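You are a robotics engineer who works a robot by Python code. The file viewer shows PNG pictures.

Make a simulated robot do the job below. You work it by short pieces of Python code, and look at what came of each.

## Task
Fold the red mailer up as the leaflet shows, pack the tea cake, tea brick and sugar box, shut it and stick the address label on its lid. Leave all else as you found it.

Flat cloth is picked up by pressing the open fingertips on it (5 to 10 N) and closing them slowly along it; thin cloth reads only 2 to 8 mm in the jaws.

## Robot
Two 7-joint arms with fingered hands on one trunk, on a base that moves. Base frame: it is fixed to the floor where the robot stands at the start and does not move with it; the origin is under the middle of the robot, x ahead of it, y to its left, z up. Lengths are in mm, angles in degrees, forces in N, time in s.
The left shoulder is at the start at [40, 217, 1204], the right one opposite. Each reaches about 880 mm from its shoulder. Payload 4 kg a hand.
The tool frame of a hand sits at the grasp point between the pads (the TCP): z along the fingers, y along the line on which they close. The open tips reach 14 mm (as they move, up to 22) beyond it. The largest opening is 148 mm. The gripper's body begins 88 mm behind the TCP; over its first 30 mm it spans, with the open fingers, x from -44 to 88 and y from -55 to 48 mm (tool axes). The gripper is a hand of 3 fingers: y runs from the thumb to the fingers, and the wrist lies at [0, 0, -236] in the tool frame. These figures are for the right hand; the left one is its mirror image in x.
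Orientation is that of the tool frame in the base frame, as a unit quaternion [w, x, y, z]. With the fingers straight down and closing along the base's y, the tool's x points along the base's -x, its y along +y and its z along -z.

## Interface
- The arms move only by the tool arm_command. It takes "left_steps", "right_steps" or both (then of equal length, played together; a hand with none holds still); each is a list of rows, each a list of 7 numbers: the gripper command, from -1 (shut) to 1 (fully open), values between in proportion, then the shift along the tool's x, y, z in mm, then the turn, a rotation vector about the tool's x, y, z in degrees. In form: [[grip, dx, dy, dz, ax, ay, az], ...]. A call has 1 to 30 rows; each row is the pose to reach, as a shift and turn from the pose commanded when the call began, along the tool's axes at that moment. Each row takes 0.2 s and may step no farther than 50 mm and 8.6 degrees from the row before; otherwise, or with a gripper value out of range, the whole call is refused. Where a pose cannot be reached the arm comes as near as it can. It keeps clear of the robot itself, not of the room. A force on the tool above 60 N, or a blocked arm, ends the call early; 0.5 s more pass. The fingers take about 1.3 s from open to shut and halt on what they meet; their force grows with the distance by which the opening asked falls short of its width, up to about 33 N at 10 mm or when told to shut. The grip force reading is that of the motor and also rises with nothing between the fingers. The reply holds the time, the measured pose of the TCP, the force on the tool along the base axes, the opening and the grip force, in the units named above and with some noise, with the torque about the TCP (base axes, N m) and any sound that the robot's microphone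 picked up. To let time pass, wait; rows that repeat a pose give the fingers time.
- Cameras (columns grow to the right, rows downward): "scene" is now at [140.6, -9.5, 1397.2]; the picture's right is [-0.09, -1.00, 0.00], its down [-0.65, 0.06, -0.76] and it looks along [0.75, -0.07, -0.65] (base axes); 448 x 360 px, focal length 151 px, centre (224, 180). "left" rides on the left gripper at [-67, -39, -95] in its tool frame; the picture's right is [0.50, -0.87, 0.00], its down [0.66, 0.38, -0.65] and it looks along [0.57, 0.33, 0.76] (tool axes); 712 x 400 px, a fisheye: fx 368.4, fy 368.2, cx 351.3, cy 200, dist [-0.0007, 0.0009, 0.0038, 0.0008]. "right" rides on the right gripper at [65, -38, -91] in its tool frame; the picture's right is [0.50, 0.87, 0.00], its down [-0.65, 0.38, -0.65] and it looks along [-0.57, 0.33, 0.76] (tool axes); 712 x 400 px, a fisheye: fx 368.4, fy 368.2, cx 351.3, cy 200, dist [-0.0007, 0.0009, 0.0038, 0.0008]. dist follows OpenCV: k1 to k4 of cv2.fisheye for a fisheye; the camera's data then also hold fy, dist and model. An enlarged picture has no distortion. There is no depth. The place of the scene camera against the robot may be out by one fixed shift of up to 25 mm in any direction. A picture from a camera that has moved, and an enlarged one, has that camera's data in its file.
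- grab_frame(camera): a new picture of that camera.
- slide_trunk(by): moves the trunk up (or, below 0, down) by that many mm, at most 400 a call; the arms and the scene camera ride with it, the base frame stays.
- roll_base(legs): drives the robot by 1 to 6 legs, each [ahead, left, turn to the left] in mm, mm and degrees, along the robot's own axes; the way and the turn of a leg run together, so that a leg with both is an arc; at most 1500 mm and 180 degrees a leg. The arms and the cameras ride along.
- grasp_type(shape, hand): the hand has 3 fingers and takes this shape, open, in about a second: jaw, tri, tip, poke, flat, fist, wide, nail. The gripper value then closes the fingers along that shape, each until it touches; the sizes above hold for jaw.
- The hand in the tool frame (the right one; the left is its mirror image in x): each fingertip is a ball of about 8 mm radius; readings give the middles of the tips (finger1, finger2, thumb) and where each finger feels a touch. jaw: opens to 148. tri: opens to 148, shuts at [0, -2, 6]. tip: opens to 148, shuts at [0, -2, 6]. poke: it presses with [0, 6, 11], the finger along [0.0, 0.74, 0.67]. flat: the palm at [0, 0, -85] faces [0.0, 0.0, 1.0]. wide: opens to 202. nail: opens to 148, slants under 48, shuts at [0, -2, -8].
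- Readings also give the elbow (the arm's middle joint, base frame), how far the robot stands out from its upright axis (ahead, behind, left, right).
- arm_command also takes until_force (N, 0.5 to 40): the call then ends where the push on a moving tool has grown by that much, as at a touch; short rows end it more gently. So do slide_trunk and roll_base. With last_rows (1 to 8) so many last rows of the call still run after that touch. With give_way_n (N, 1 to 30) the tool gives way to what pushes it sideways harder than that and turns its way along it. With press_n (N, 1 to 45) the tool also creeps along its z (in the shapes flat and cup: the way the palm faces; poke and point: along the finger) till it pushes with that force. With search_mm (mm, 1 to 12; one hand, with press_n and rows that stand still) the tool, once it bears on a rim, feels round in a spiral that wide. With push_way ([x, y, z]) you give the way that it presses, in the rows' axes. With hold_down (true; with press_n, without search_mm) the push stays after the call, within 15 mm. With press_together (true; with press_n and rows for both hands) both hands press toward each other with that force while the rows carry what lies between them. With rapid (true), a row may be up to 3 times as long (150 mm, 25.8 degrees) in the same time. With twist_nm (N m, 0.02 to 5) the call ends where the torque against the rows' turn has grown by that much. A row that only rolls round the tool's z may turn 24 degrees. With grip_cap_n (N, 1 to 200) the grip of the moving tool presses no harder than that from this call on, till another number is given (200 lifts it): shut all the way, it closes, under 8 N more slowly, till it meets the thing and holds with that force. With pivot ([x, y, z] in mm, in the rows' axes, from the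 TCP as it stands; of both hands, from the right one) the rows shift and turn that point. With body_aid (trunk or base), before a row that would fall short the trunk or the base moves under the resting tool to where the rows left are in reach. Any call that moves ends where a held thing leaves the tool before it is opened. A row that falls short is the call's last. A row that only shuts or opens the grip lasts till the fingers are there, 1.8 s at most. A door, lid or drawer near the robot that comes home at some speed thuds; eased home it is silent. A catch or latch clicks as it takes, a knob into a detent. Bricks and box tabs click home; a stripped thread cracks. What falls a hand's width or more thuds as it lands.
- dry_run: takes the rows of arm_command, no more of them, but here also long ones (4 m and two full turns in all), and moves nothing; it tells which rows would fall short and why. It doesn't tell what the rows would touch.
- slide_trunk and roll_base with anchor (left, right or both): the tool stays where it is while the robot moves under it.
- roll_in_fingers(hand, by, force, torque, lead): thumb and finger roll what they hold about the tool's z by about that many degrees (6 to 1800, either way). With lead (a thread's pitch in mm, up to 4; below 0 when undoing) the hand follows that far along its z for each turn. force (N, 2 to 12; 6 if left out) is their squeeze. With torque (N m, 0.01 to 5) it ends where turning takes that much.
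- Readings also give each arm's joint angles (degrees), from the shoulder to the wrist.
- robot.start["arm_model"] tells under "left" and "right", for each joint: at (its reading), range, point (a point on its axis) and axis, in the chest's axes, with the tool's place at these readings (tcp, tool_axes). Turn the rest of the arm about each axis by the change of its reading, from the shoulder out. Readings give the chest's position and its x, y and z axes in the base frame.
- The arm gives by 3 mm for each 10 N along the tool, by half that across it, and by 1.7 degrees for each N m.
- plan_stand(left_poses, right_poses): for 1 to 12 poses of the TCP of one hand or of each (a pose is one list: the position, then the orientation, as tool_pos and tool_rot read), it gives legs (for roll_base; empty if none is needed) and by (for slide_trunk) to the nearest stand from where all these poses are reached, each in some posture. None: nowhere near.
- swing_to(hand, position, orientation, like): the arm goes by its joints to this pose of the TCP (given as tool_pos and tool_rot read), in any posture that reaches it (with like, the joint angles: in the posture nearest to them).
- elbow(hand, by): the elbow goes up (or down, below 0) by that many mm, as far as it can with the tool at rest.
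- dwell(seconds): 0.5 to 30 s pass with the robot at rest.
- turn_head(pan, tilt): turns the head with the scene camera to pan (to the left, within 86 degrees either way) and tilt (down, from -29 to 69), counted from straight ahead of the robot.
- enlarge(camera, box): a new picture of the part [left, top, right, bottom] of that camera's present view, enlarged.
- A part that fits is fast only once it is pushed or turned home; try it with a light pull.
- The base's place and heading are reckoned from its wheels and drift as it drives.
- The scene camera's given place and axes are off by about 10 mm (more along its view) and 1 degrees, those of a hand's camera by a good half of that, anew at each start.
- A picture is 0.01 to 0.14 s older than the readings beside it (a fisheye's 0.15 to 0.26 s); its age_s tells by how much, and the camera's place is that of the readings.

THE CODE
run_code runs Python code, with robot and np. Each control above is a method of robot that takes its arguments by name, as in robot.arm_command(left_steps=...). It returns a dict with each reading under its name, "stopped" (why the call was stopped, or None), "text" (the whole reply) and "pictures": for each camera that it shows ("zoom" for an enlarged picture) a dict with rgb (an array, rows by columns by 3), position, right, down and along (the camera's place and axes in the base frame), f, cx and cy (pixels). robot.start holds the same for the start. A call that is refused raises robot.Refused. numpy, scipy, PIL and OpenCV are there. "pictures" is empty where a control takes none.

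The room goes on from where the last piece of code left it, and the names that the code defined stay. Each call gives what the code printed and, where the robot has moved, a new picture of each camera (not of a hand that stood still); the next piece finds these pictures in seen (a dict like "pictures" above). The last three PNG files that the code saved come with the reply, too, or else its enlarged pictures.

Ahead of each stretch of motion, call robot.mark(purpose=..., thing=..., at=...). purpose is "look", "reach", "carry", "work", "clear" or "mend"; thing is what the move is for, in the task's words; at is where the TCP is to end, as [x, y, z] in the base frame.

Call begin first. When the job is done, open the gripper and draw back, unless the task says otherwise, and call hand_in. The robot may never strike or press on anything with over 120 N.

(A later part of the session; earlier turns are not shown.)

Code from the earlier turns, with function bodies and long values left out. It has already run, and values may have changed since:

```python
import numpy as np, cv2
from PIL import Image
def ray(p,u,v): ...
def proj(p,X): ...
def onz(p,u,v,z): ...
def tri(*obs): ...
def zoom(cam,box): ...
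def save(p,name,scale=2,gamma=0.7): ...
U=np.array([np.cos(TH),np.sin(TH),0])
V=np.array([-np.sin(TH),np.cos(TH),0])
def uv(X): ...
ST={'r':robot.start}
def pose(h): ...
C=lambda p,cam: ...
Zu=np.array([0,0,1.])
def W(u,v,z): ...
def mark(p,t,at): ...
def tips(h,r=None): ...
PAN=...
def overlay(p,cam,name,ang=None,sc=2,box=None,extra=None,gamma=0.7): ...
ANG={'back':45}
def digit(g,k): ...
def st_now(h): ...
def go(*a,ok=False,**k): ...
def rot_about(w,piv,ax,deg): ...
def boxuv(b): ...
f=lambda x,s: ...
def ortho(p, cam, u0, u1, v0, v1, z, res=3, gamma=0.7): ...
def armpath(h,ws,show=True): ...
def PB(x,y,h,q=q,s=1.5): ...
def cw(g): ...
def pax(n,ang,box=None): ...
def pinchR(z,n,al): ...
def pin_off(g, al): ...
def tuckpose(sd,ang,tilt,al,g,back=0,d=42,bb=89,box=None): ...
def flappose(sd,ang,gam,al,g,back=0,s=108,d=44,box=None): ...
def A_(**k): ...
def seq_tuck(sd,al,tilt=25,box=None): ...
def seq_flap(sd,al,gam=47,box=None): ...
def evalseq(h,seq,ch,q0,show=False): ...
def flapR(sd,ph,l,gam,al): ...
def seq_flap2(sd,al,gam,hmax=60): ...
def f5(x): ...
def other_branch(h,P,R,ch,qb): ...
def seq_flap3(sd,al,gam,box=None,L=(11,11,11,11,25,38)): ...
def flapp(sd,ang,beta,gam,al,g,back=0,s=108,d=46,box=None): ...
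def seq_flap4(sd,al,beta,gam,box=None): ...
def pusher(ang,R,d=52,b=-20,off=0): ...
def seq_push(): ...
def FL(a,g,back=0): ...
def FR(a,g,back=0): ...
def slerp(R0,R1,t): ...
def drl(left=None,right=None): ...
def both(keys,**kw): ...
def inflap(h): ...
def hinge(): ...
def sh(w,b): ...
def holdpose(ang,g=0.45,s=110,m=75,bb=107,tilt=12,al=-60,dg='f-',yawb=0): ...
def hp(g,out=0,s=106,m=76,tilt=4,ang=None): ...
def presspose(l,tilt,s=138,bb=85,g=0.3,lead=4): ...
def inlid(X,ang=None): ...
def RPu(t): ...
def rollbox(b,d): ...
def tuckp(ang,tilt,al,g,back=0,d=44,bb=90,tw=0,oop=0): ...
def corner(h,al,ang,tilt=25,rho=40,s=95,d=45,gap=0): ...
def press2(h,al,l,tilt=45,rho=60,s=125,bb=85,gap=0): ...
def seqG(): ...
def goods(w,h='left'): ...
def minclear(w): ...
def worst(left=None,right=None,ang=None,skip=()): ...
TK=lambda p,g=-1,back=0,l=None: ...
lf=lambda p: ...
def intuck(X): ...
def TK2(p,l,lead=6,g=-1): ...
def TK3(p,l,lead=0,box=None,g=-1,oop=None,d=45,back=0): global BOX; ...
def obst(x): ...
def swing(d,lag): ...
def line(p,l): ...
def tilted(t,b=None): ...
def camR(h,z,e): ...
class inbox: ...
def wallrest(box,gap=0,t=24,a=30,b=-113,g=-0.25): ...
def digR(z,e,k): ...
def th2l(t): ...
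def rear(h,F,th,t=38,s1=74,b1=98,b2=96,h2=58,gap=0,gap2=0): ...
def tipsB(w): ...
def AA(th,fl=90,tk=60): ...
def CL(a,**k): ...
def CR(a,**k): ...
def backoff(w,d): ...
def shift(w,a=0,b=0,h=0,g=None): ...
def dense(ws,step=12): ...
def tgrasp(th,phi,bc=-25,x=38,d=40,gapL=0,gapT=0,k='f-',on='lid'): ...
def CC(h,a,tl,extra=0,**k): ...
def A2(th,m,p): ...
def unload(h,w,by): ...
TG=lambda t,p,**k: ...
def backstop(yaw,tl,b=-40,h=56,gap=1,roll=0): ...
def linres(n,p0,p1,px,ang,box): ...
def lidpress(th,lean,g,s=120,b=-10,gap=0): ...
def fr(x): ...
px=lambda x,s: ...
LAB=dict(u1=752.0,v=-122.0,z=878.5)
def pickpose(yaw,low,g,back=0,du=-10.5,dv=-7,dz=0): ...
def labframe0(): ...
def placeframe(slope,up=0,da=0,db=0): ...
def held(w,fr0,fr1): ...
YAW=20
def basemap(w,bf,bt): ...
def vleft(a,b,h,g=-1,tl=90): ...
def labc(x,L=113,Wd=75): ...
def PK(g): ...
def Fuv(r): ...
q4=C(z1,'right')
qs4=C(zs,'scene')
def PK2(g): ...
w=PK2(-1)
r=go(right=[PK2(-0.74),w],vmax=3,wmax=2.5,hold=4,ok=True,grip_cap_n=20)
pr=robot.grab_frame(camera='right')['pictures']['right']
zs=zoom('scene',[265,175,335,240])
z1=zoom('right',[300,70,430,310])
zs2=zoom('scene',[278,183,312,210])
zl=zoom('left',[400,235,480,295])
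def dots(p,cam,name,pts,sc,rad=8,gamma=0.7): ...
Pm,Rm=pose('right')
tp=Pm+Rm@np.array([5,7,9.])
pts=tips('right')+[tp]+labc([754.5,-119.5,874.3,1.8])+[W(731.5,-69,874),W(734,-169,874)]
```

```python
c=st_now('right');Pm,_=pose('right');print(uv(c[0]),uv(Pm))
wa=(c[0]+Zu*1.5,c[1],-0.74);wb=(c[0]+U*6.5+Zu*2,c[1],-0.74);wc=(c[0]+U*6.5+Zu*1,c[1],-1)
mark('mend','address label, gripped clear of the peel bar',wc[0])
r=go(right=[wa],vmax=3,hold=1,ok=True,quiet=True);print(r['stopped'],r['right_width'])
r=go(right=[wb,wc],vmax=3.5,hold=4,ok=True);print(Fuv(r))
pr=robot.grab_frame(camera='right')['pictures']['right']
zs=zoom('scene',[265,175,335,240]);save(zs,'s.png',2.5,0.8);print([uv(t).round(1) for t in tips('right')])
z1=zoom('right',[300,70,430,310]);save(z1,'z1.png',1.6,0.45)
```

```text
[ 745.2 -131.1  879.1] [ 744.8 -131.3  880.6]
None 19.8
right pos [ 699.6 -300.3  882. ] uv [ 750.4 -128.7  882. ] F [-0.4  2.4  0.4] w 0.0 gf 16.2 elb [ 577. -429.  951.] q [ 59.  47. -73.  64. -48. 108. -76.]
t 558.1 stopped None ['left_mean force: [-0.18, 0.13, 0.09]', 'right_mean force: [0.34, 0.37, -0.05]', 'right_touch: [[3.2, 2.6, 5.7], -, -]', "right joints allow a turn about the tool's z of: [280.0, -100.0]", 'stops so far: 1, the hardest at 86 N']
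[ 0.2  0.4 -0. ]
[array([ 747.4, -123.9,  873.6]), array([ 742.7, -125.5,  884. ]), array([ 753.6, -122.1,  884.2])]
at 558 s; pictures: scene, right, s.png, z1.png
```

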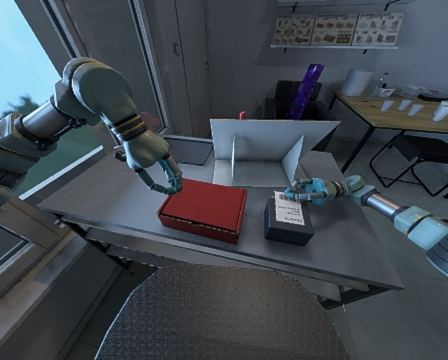

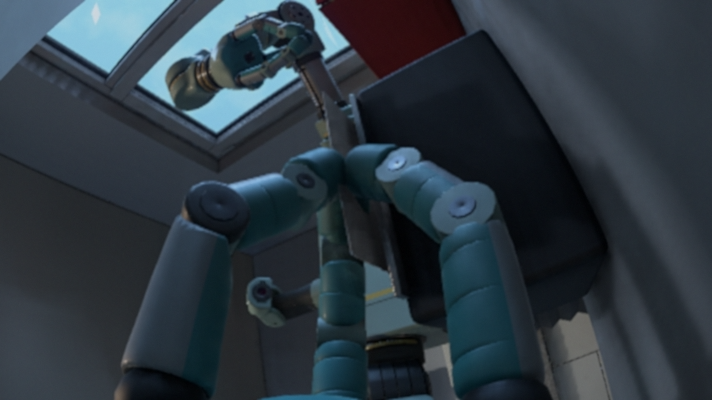

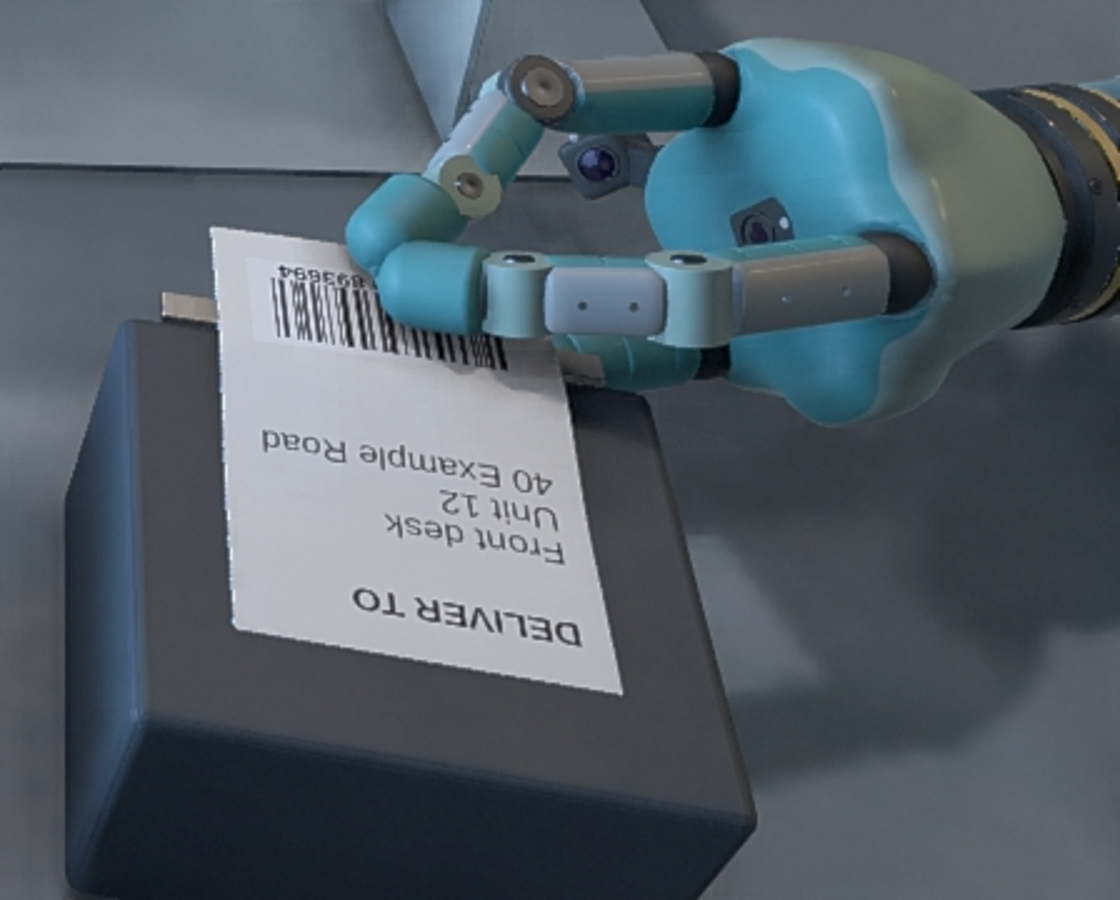

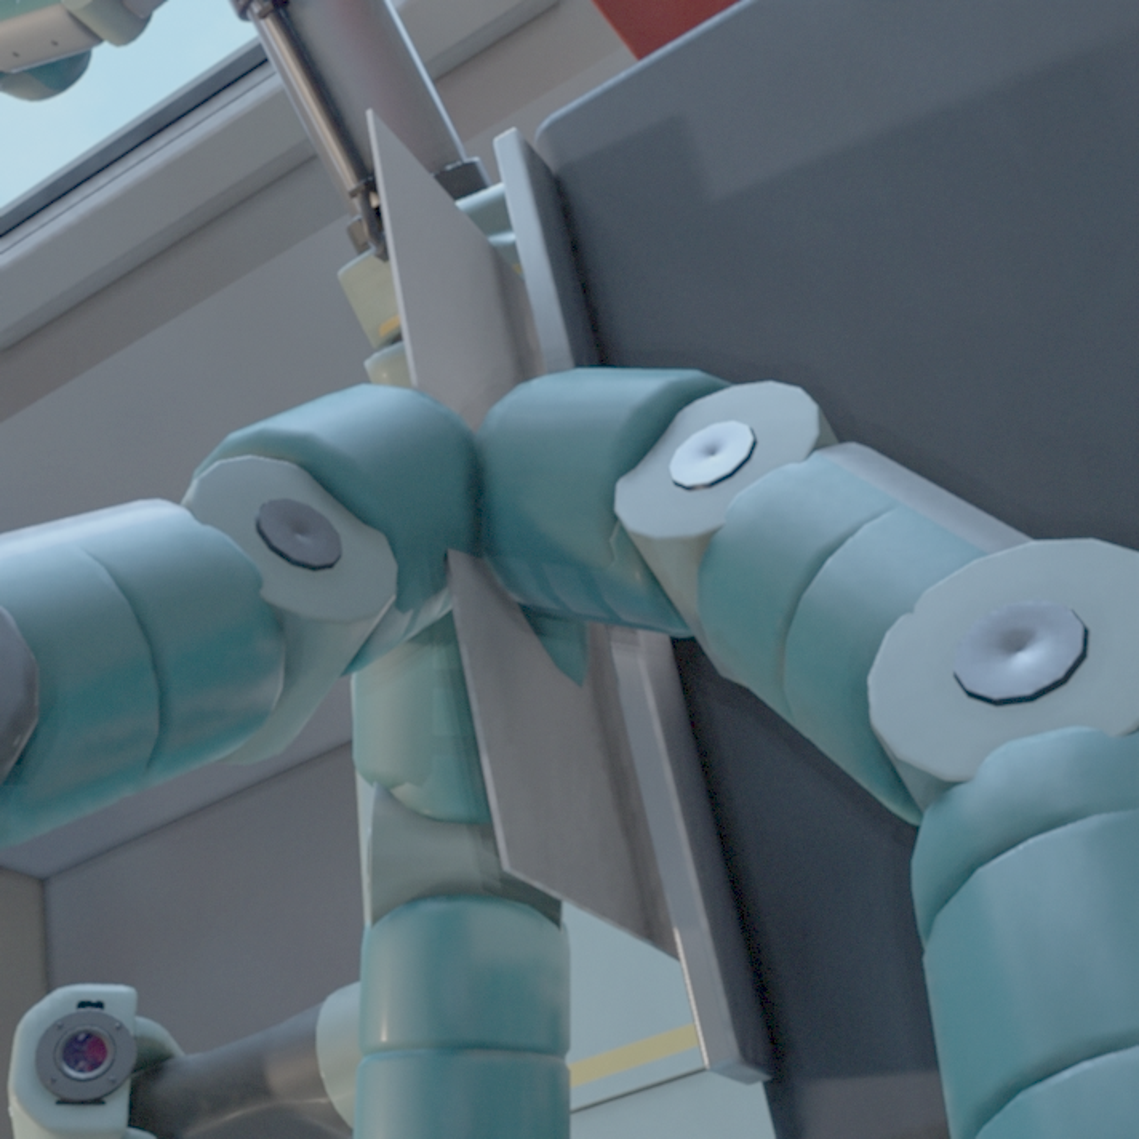

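```python
c=st_now('right');GRASP=pose('right')+(-1,)
w1=(c[0]+Zu*30-U*4,c[1],-1)
mark('work','address label, peeled off the dispenser',w1[0])
r=go(right=[w1],vmax=5,until_force=5,ok=True);print(Fuv(r))
pr=robot.grab_frame(camera='right')['pictures']['right'];save(pr,'r.png',2,0.6)
zs=zoom('scene',[262,165,337,240]);save(zs,'s.png',2.5,0.8)
```

```text
right pos [ 695.8 -302.9  910.7] uv [ 747.3 -132.1  910.7] F [-0.5 -0.3  0.3] w 0.0 gf 14.5 elb [ 574. -441.  966.] q [ 60.  50. -71.  70. -46. 104. -70.]
t 560.0 stopped None ['right_touch: [[3.0, 3.5, 6.1], -, -]', "right joints allow a turn about the tool's z of: [280.0, -110.0]", 'stops so far: 1, the hardest at 86 N']
[-0.4 -0.4  0.3]
at 560 s; pictures: scene, right, r.png, s.png
```

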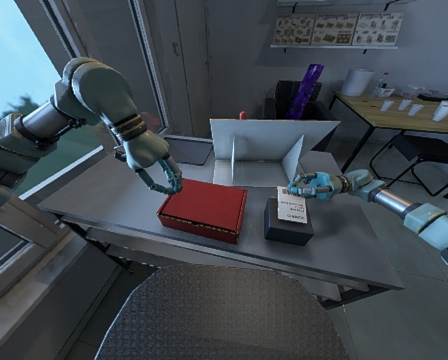

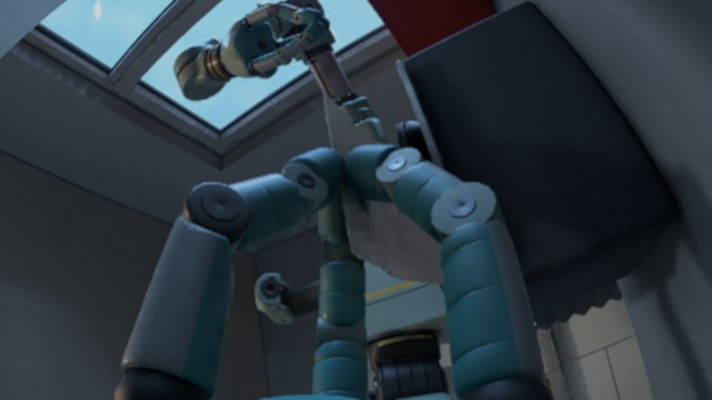

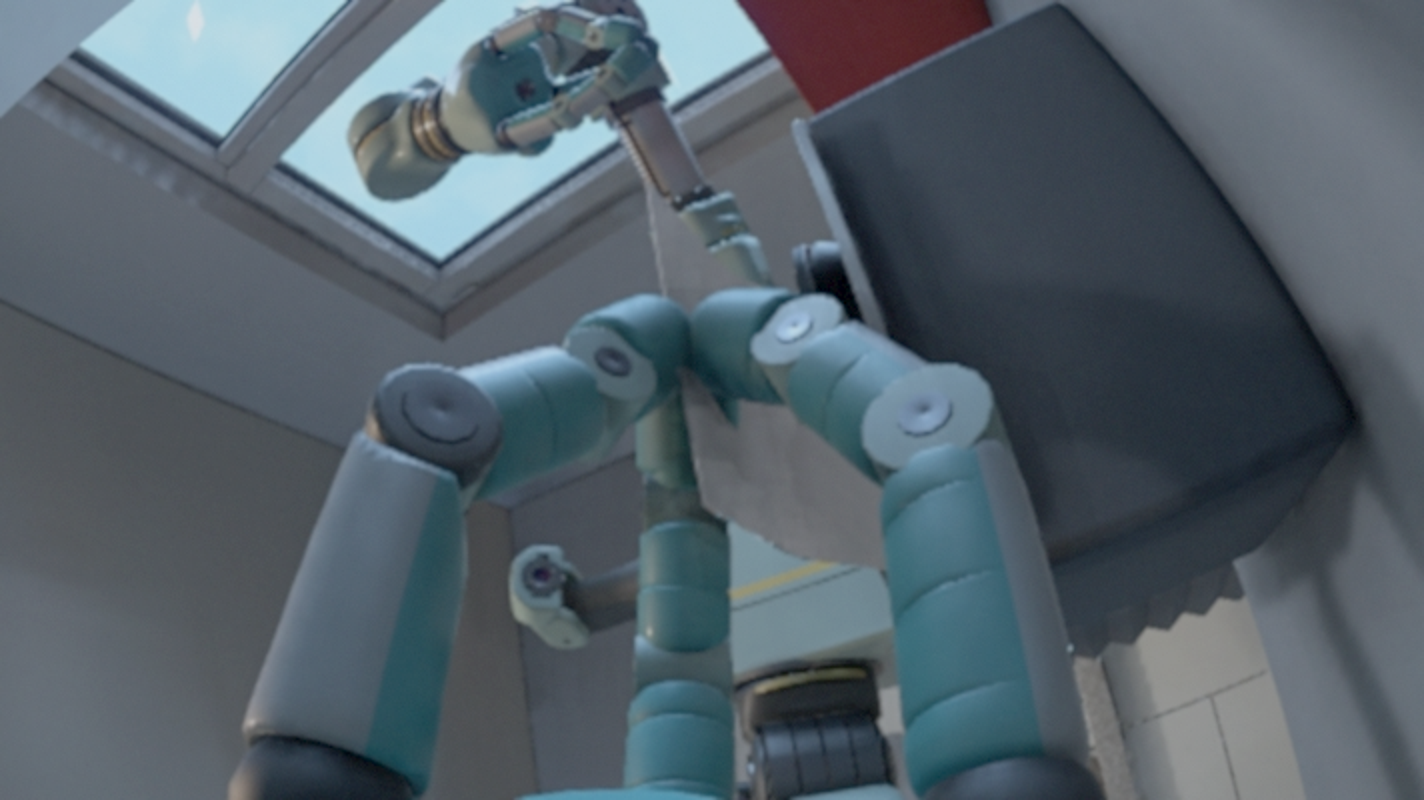

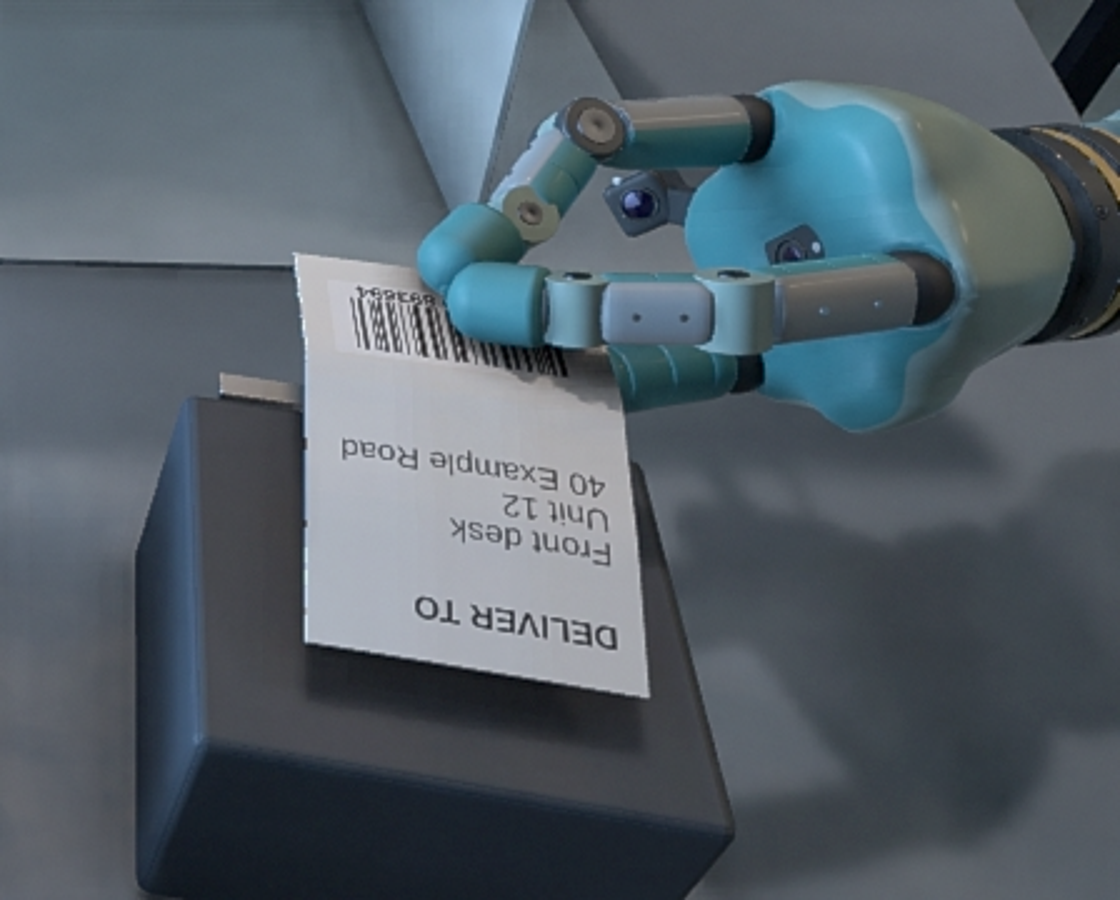

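```python
ps=robot.grab_frame(camera='scene')['pictures']['scene']
pr=robot.grab_frame(camera='right')['pictures']['right']
pl=robot.grab_frame(camera='left')['pictures']['left']
zs=zoom('scene',[250,150,340,240])
save(zs,'a.png',2);save(pr,'b.png',2);save(pl,'c.png',2)
print(zs['rgb'].shape)
print([uv(t).round(1) for t in tips('right')])
```

```text
(360, 448, 3)
[array([ 744.3, -127.3,  902.3]), array([ 739.6, -128.9,  912.7]), array([ 748.7, -124.5,  913.1])]
at 560 s; pictures: a.png, b.png, c.png
```

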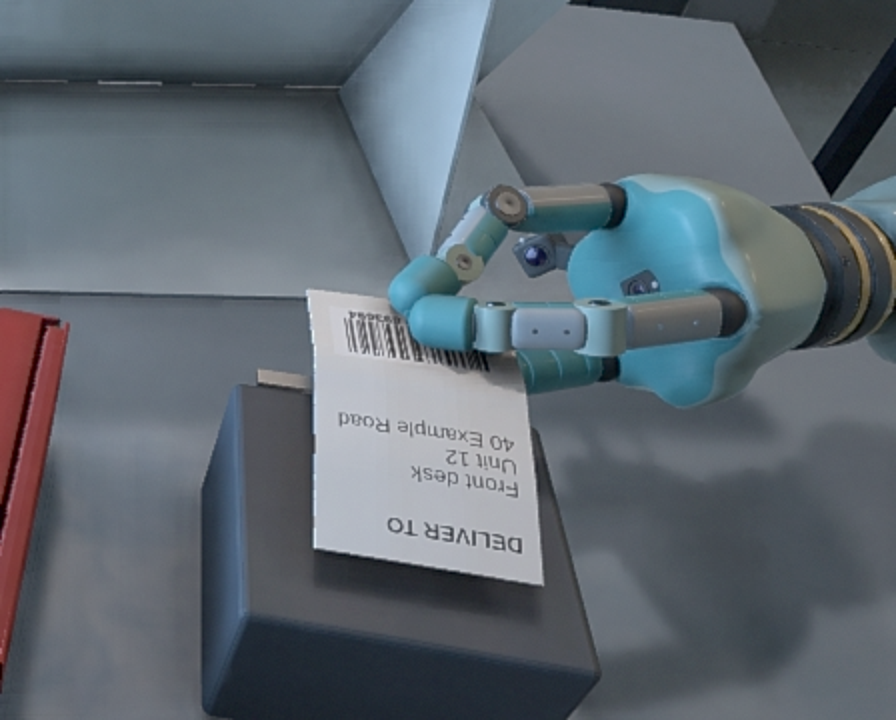

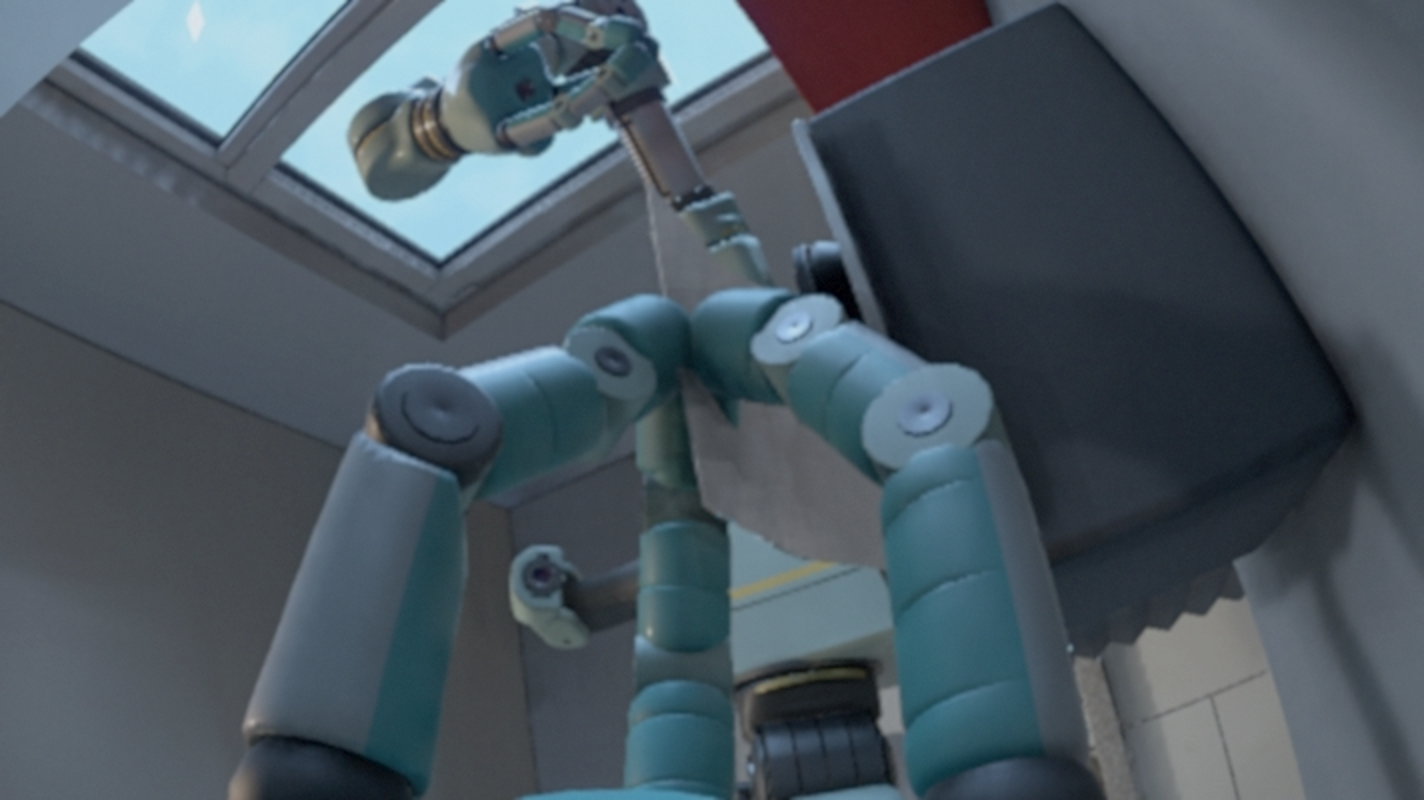

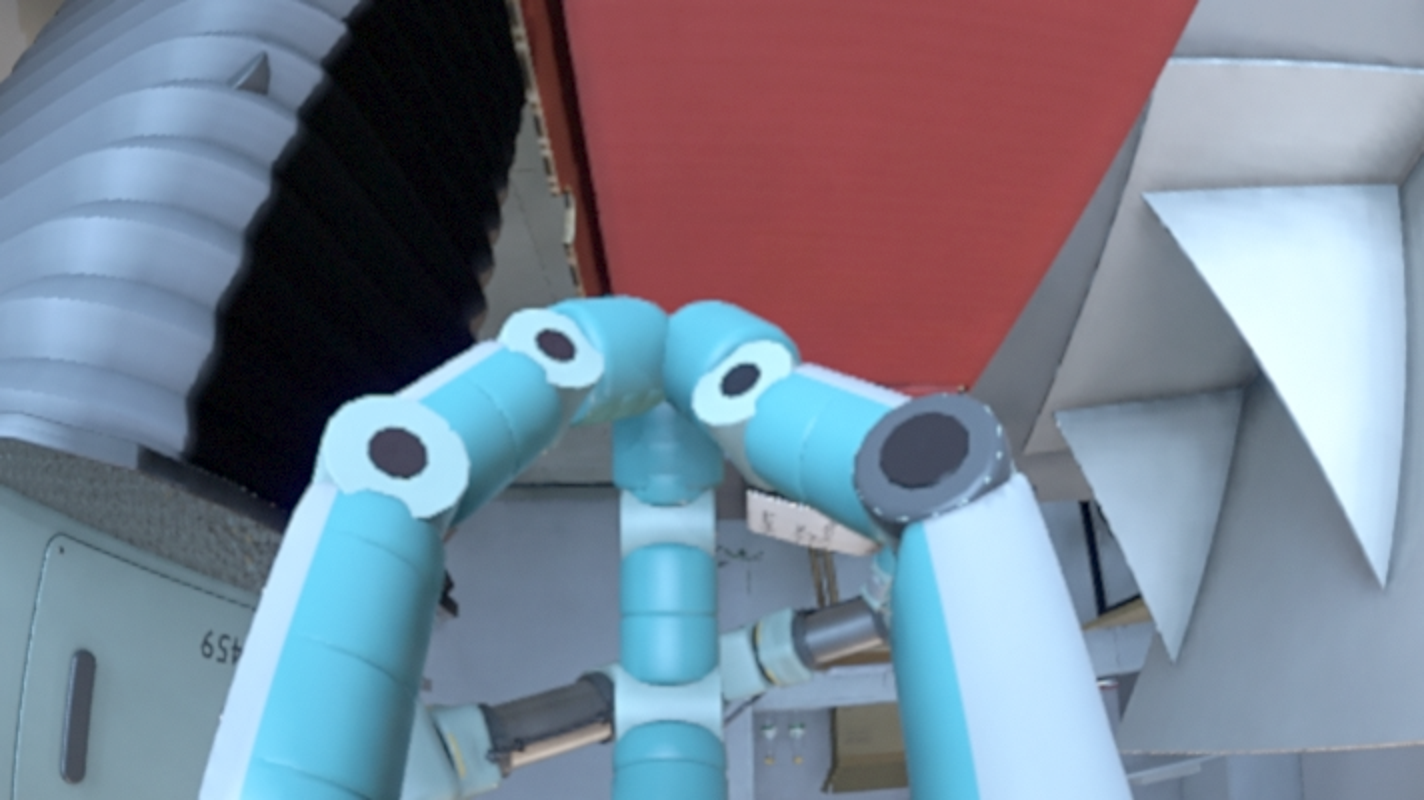

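```python
zl=zoom('left',[355,225,465,295]);zr=zoom('right',[290,70,470,310])
save(zl,'a.png',2);save(zr,'b.png',2);print(zl['rgb'].shape,zr['rgb'].shape)
zs2=zoom('scene',[110,120,320,260]);save(zs2,'c.png',3)
```

```text
(712, 712, 3) (712, 712, 3)
at 560 s; pictures: a.png, b.png, c.png
```

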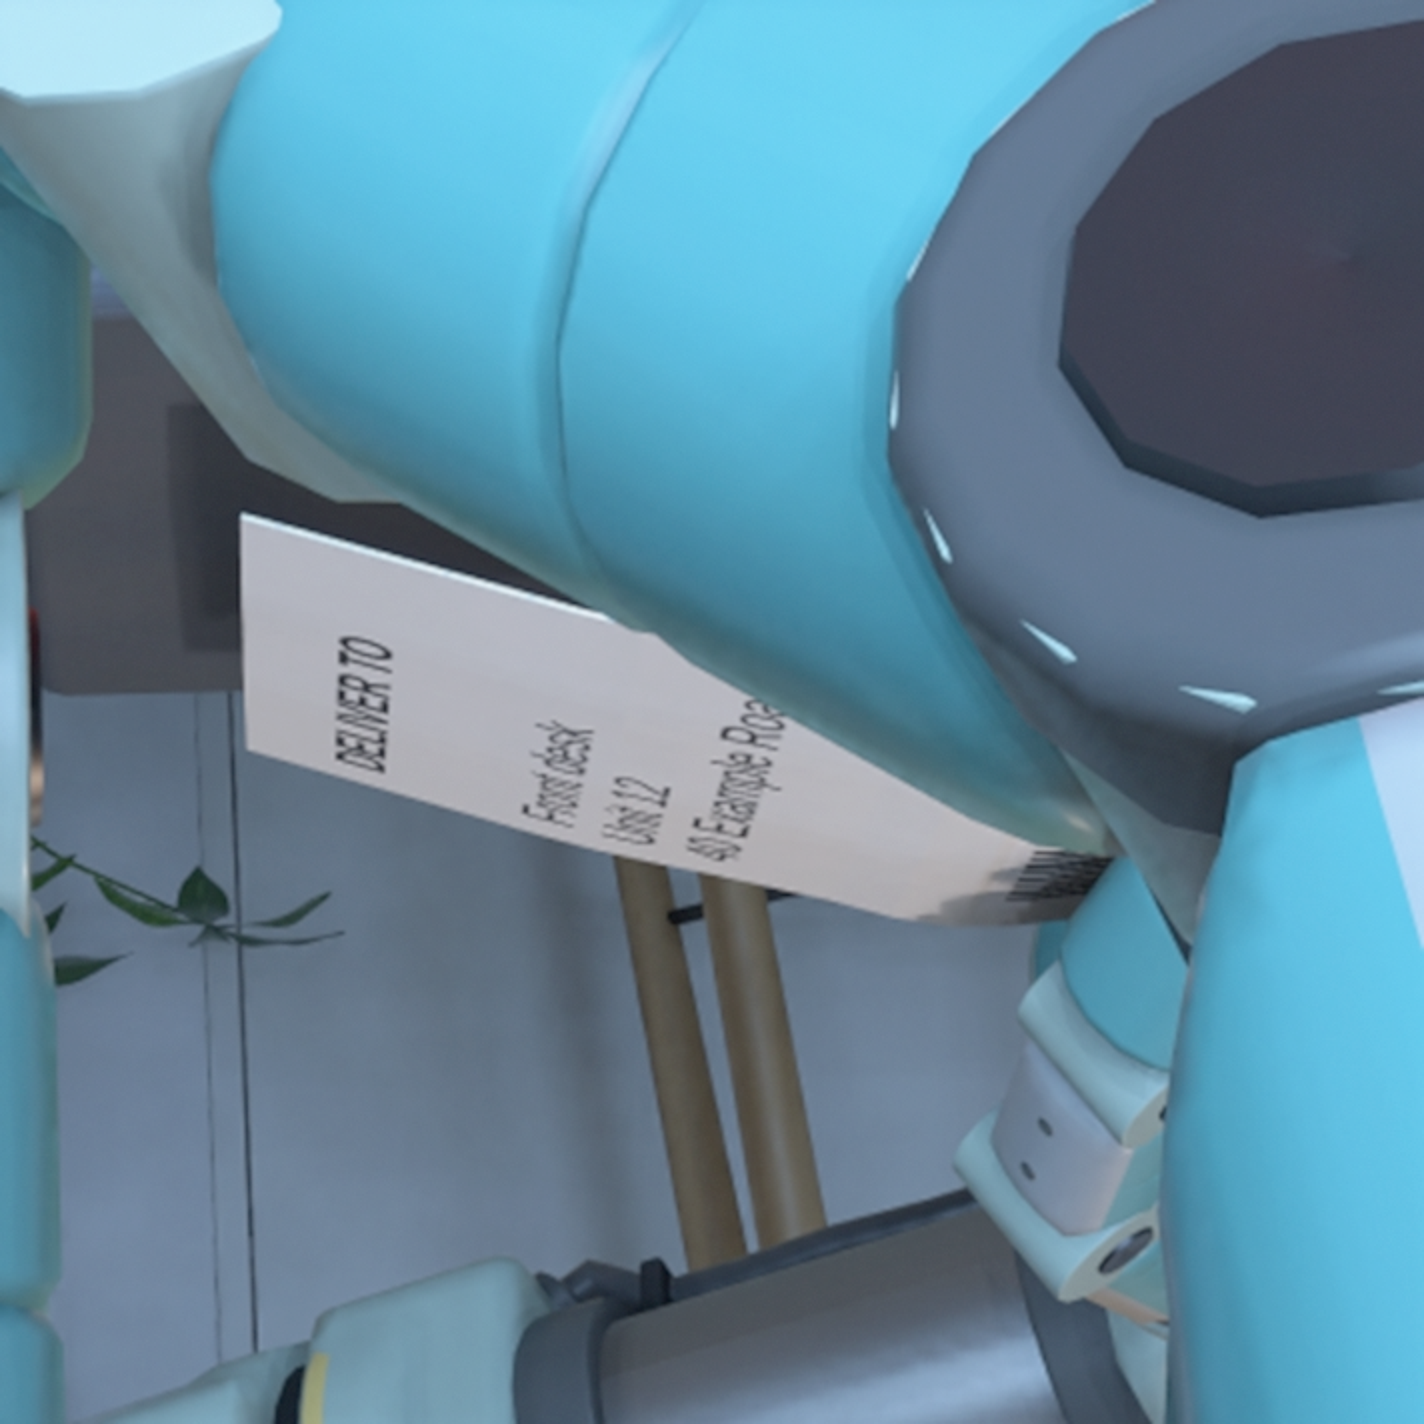

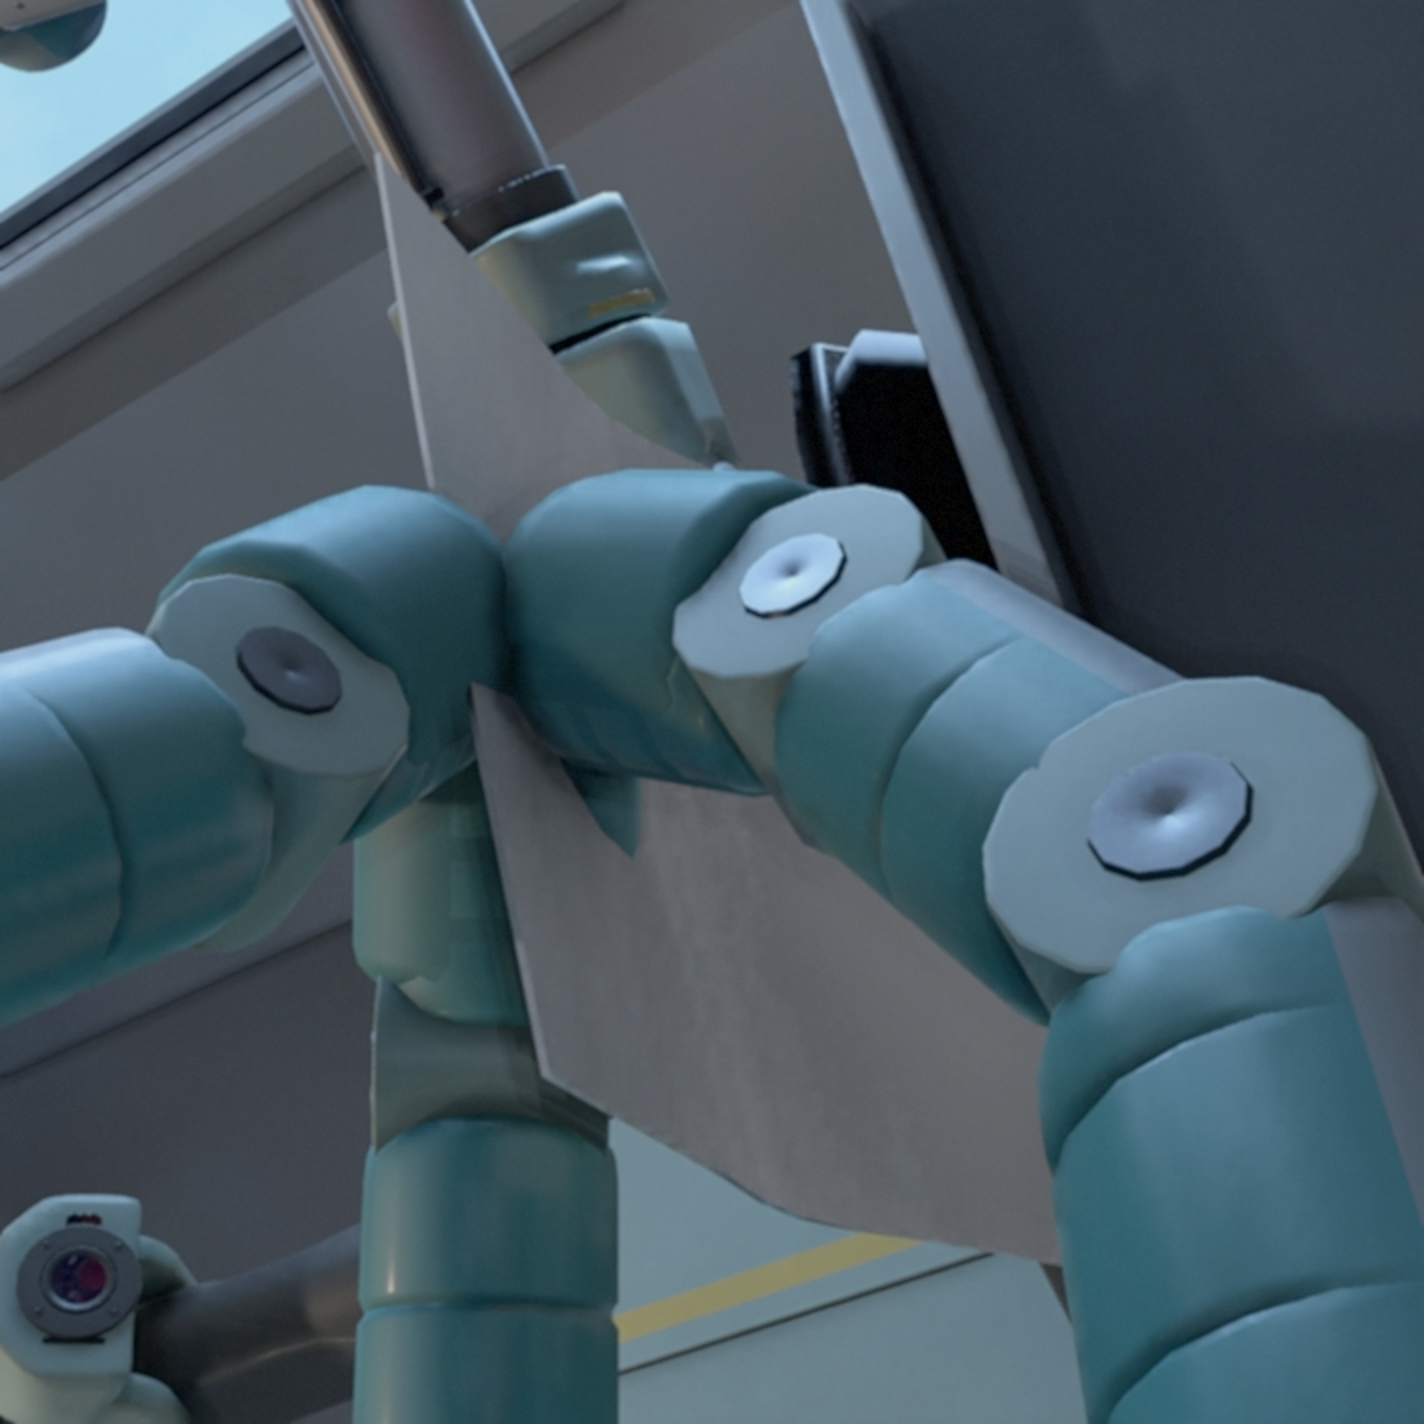

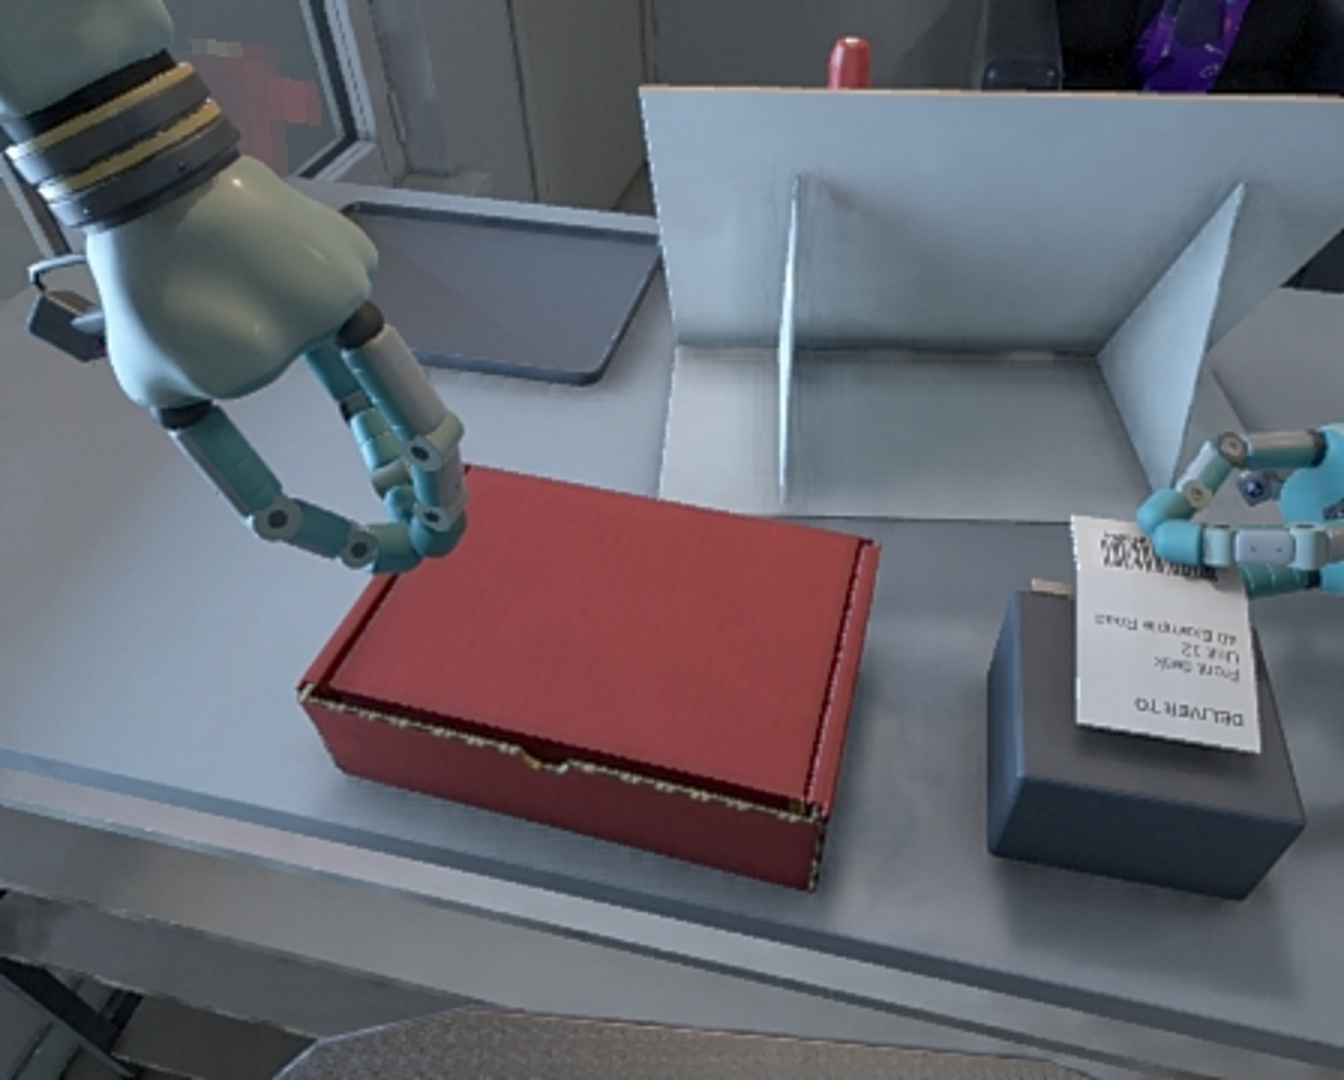

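```python
qs=C(zs,'scene');ql=C(zl,'left');qr=C(zr,'right')
NL,e=tri((qs,*px((314,547),2)),(ql,*px((242,514),2)));print('NL',uv(NL),e)
NR,e=tri((qs,*px((543,585),2)),(ql,*px((247,749),2)));print('NR',uv(NR),e)
FL,e=tri((qs,*px((307,290),2)),(qr,*px((379,153),2)));print('FL',uv(FL),e)
print(np.linalg.norm(NL-NR),np.linalg.norm(NL-FL))
o,d=ray(qr,*px((543,1077),2))
for s in range(60,130,5):
    X=o+d*s;print(s,uv(X).round(1),np.linalg.norm(X-FL).round(1),np.linalg.norm(X-NR).round(1))
# scene-vs-hand offset: fingertips
dots(zs,'scene','a.png',tips('right'),2)
zs3=zoom('scene',[150,160,260,250]);
```

```text
NL [644.  -82.5 890.3] [1.5, 1.5]
NR [ 646.6 -158.4  889.7] [1.1, 1.1]
FL [749.2 -79.3 911.4] [2.5, 2.5]
75.95302920371232 107.33727397659288
60 [ 798.3 -178.5  883.9] 114.0 153.1
65 [ 794.1 -176.7  886.1] 110.2 148.7
70 [ 790.  -174.9  888.3] 106.5 144.3
75 [ 785.8 -173.2  890.4] 102.9 140.0
80 [ 781.7 -171.4  892.6] 99.4 135.7
85 [ 777.6 -169.6  894.8] 96.1 131.5
90 [ 773.4 -167.8  897. ] 92.9 127.3
95 [ 769.3 -166.1  899.1] 89.9 123.2
100 [ 765.1 -164.3  901.3] 87.0 119.2
105 [ 761.  -162.5  903.5] 84.4 115.3
110 [ 756.8 -160.7  905.6] 82.0 111.4
115 [ 752.7 -159.   907.8] 79.8 107.6
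120 [ 748.6 -157.2  910. ] 77.9 103.9
125 [ 744.4 -155.4  912.1] 76.3 100.4
at 560 s; pictures: a.png
```

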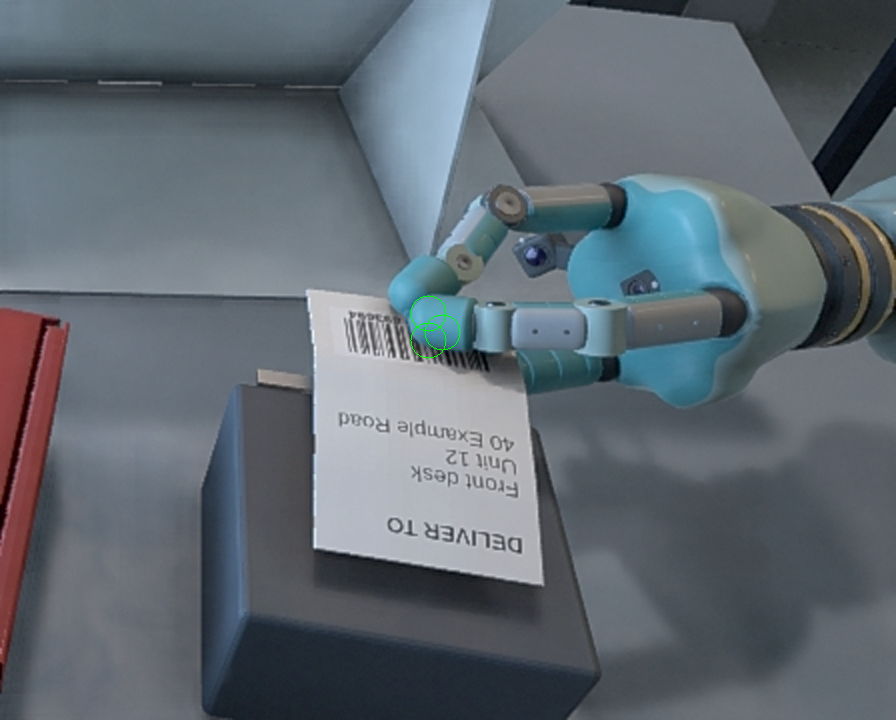

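```python
overlay(zs3,'scene','a.png',sc=3);overlay(pl,'left','b.png',sc=2)
zr2=zoom('right',[350,0,530,80]);overlay(zr2,'right','c.png',sc=2)
print(ANG);print(PAN['lid']);print(boxuv())
```

```text
{'back': 86.6, 'lid': 95.4, 'tuck': 86, 'front': 86.5, 'bearP': 90, 'bearM': 90, 'fearM': 90, 'fearP': 90, 'sideP': 90, 'spineP': 78, 'innerP': 102, 'sideM': 90, 'spineM': 80, 'innerM': 100, 'flapP': 89, 'flapM': 89}
('back', (-155, 0), (-1, 0), [(-155, -113), (-310, -113), (-310, 113), (-155, 113)])
Traceback (most recent call last):
  File "code357", line 4, in <module>
    print(ANG);print(PAN['lid']);print(boxuv())
                                       ~~~~~^^
TypeError: boxuv() missing 1 required positional argument: 'b'
at 560 s; pictures: a.png, b.png, c.png
```

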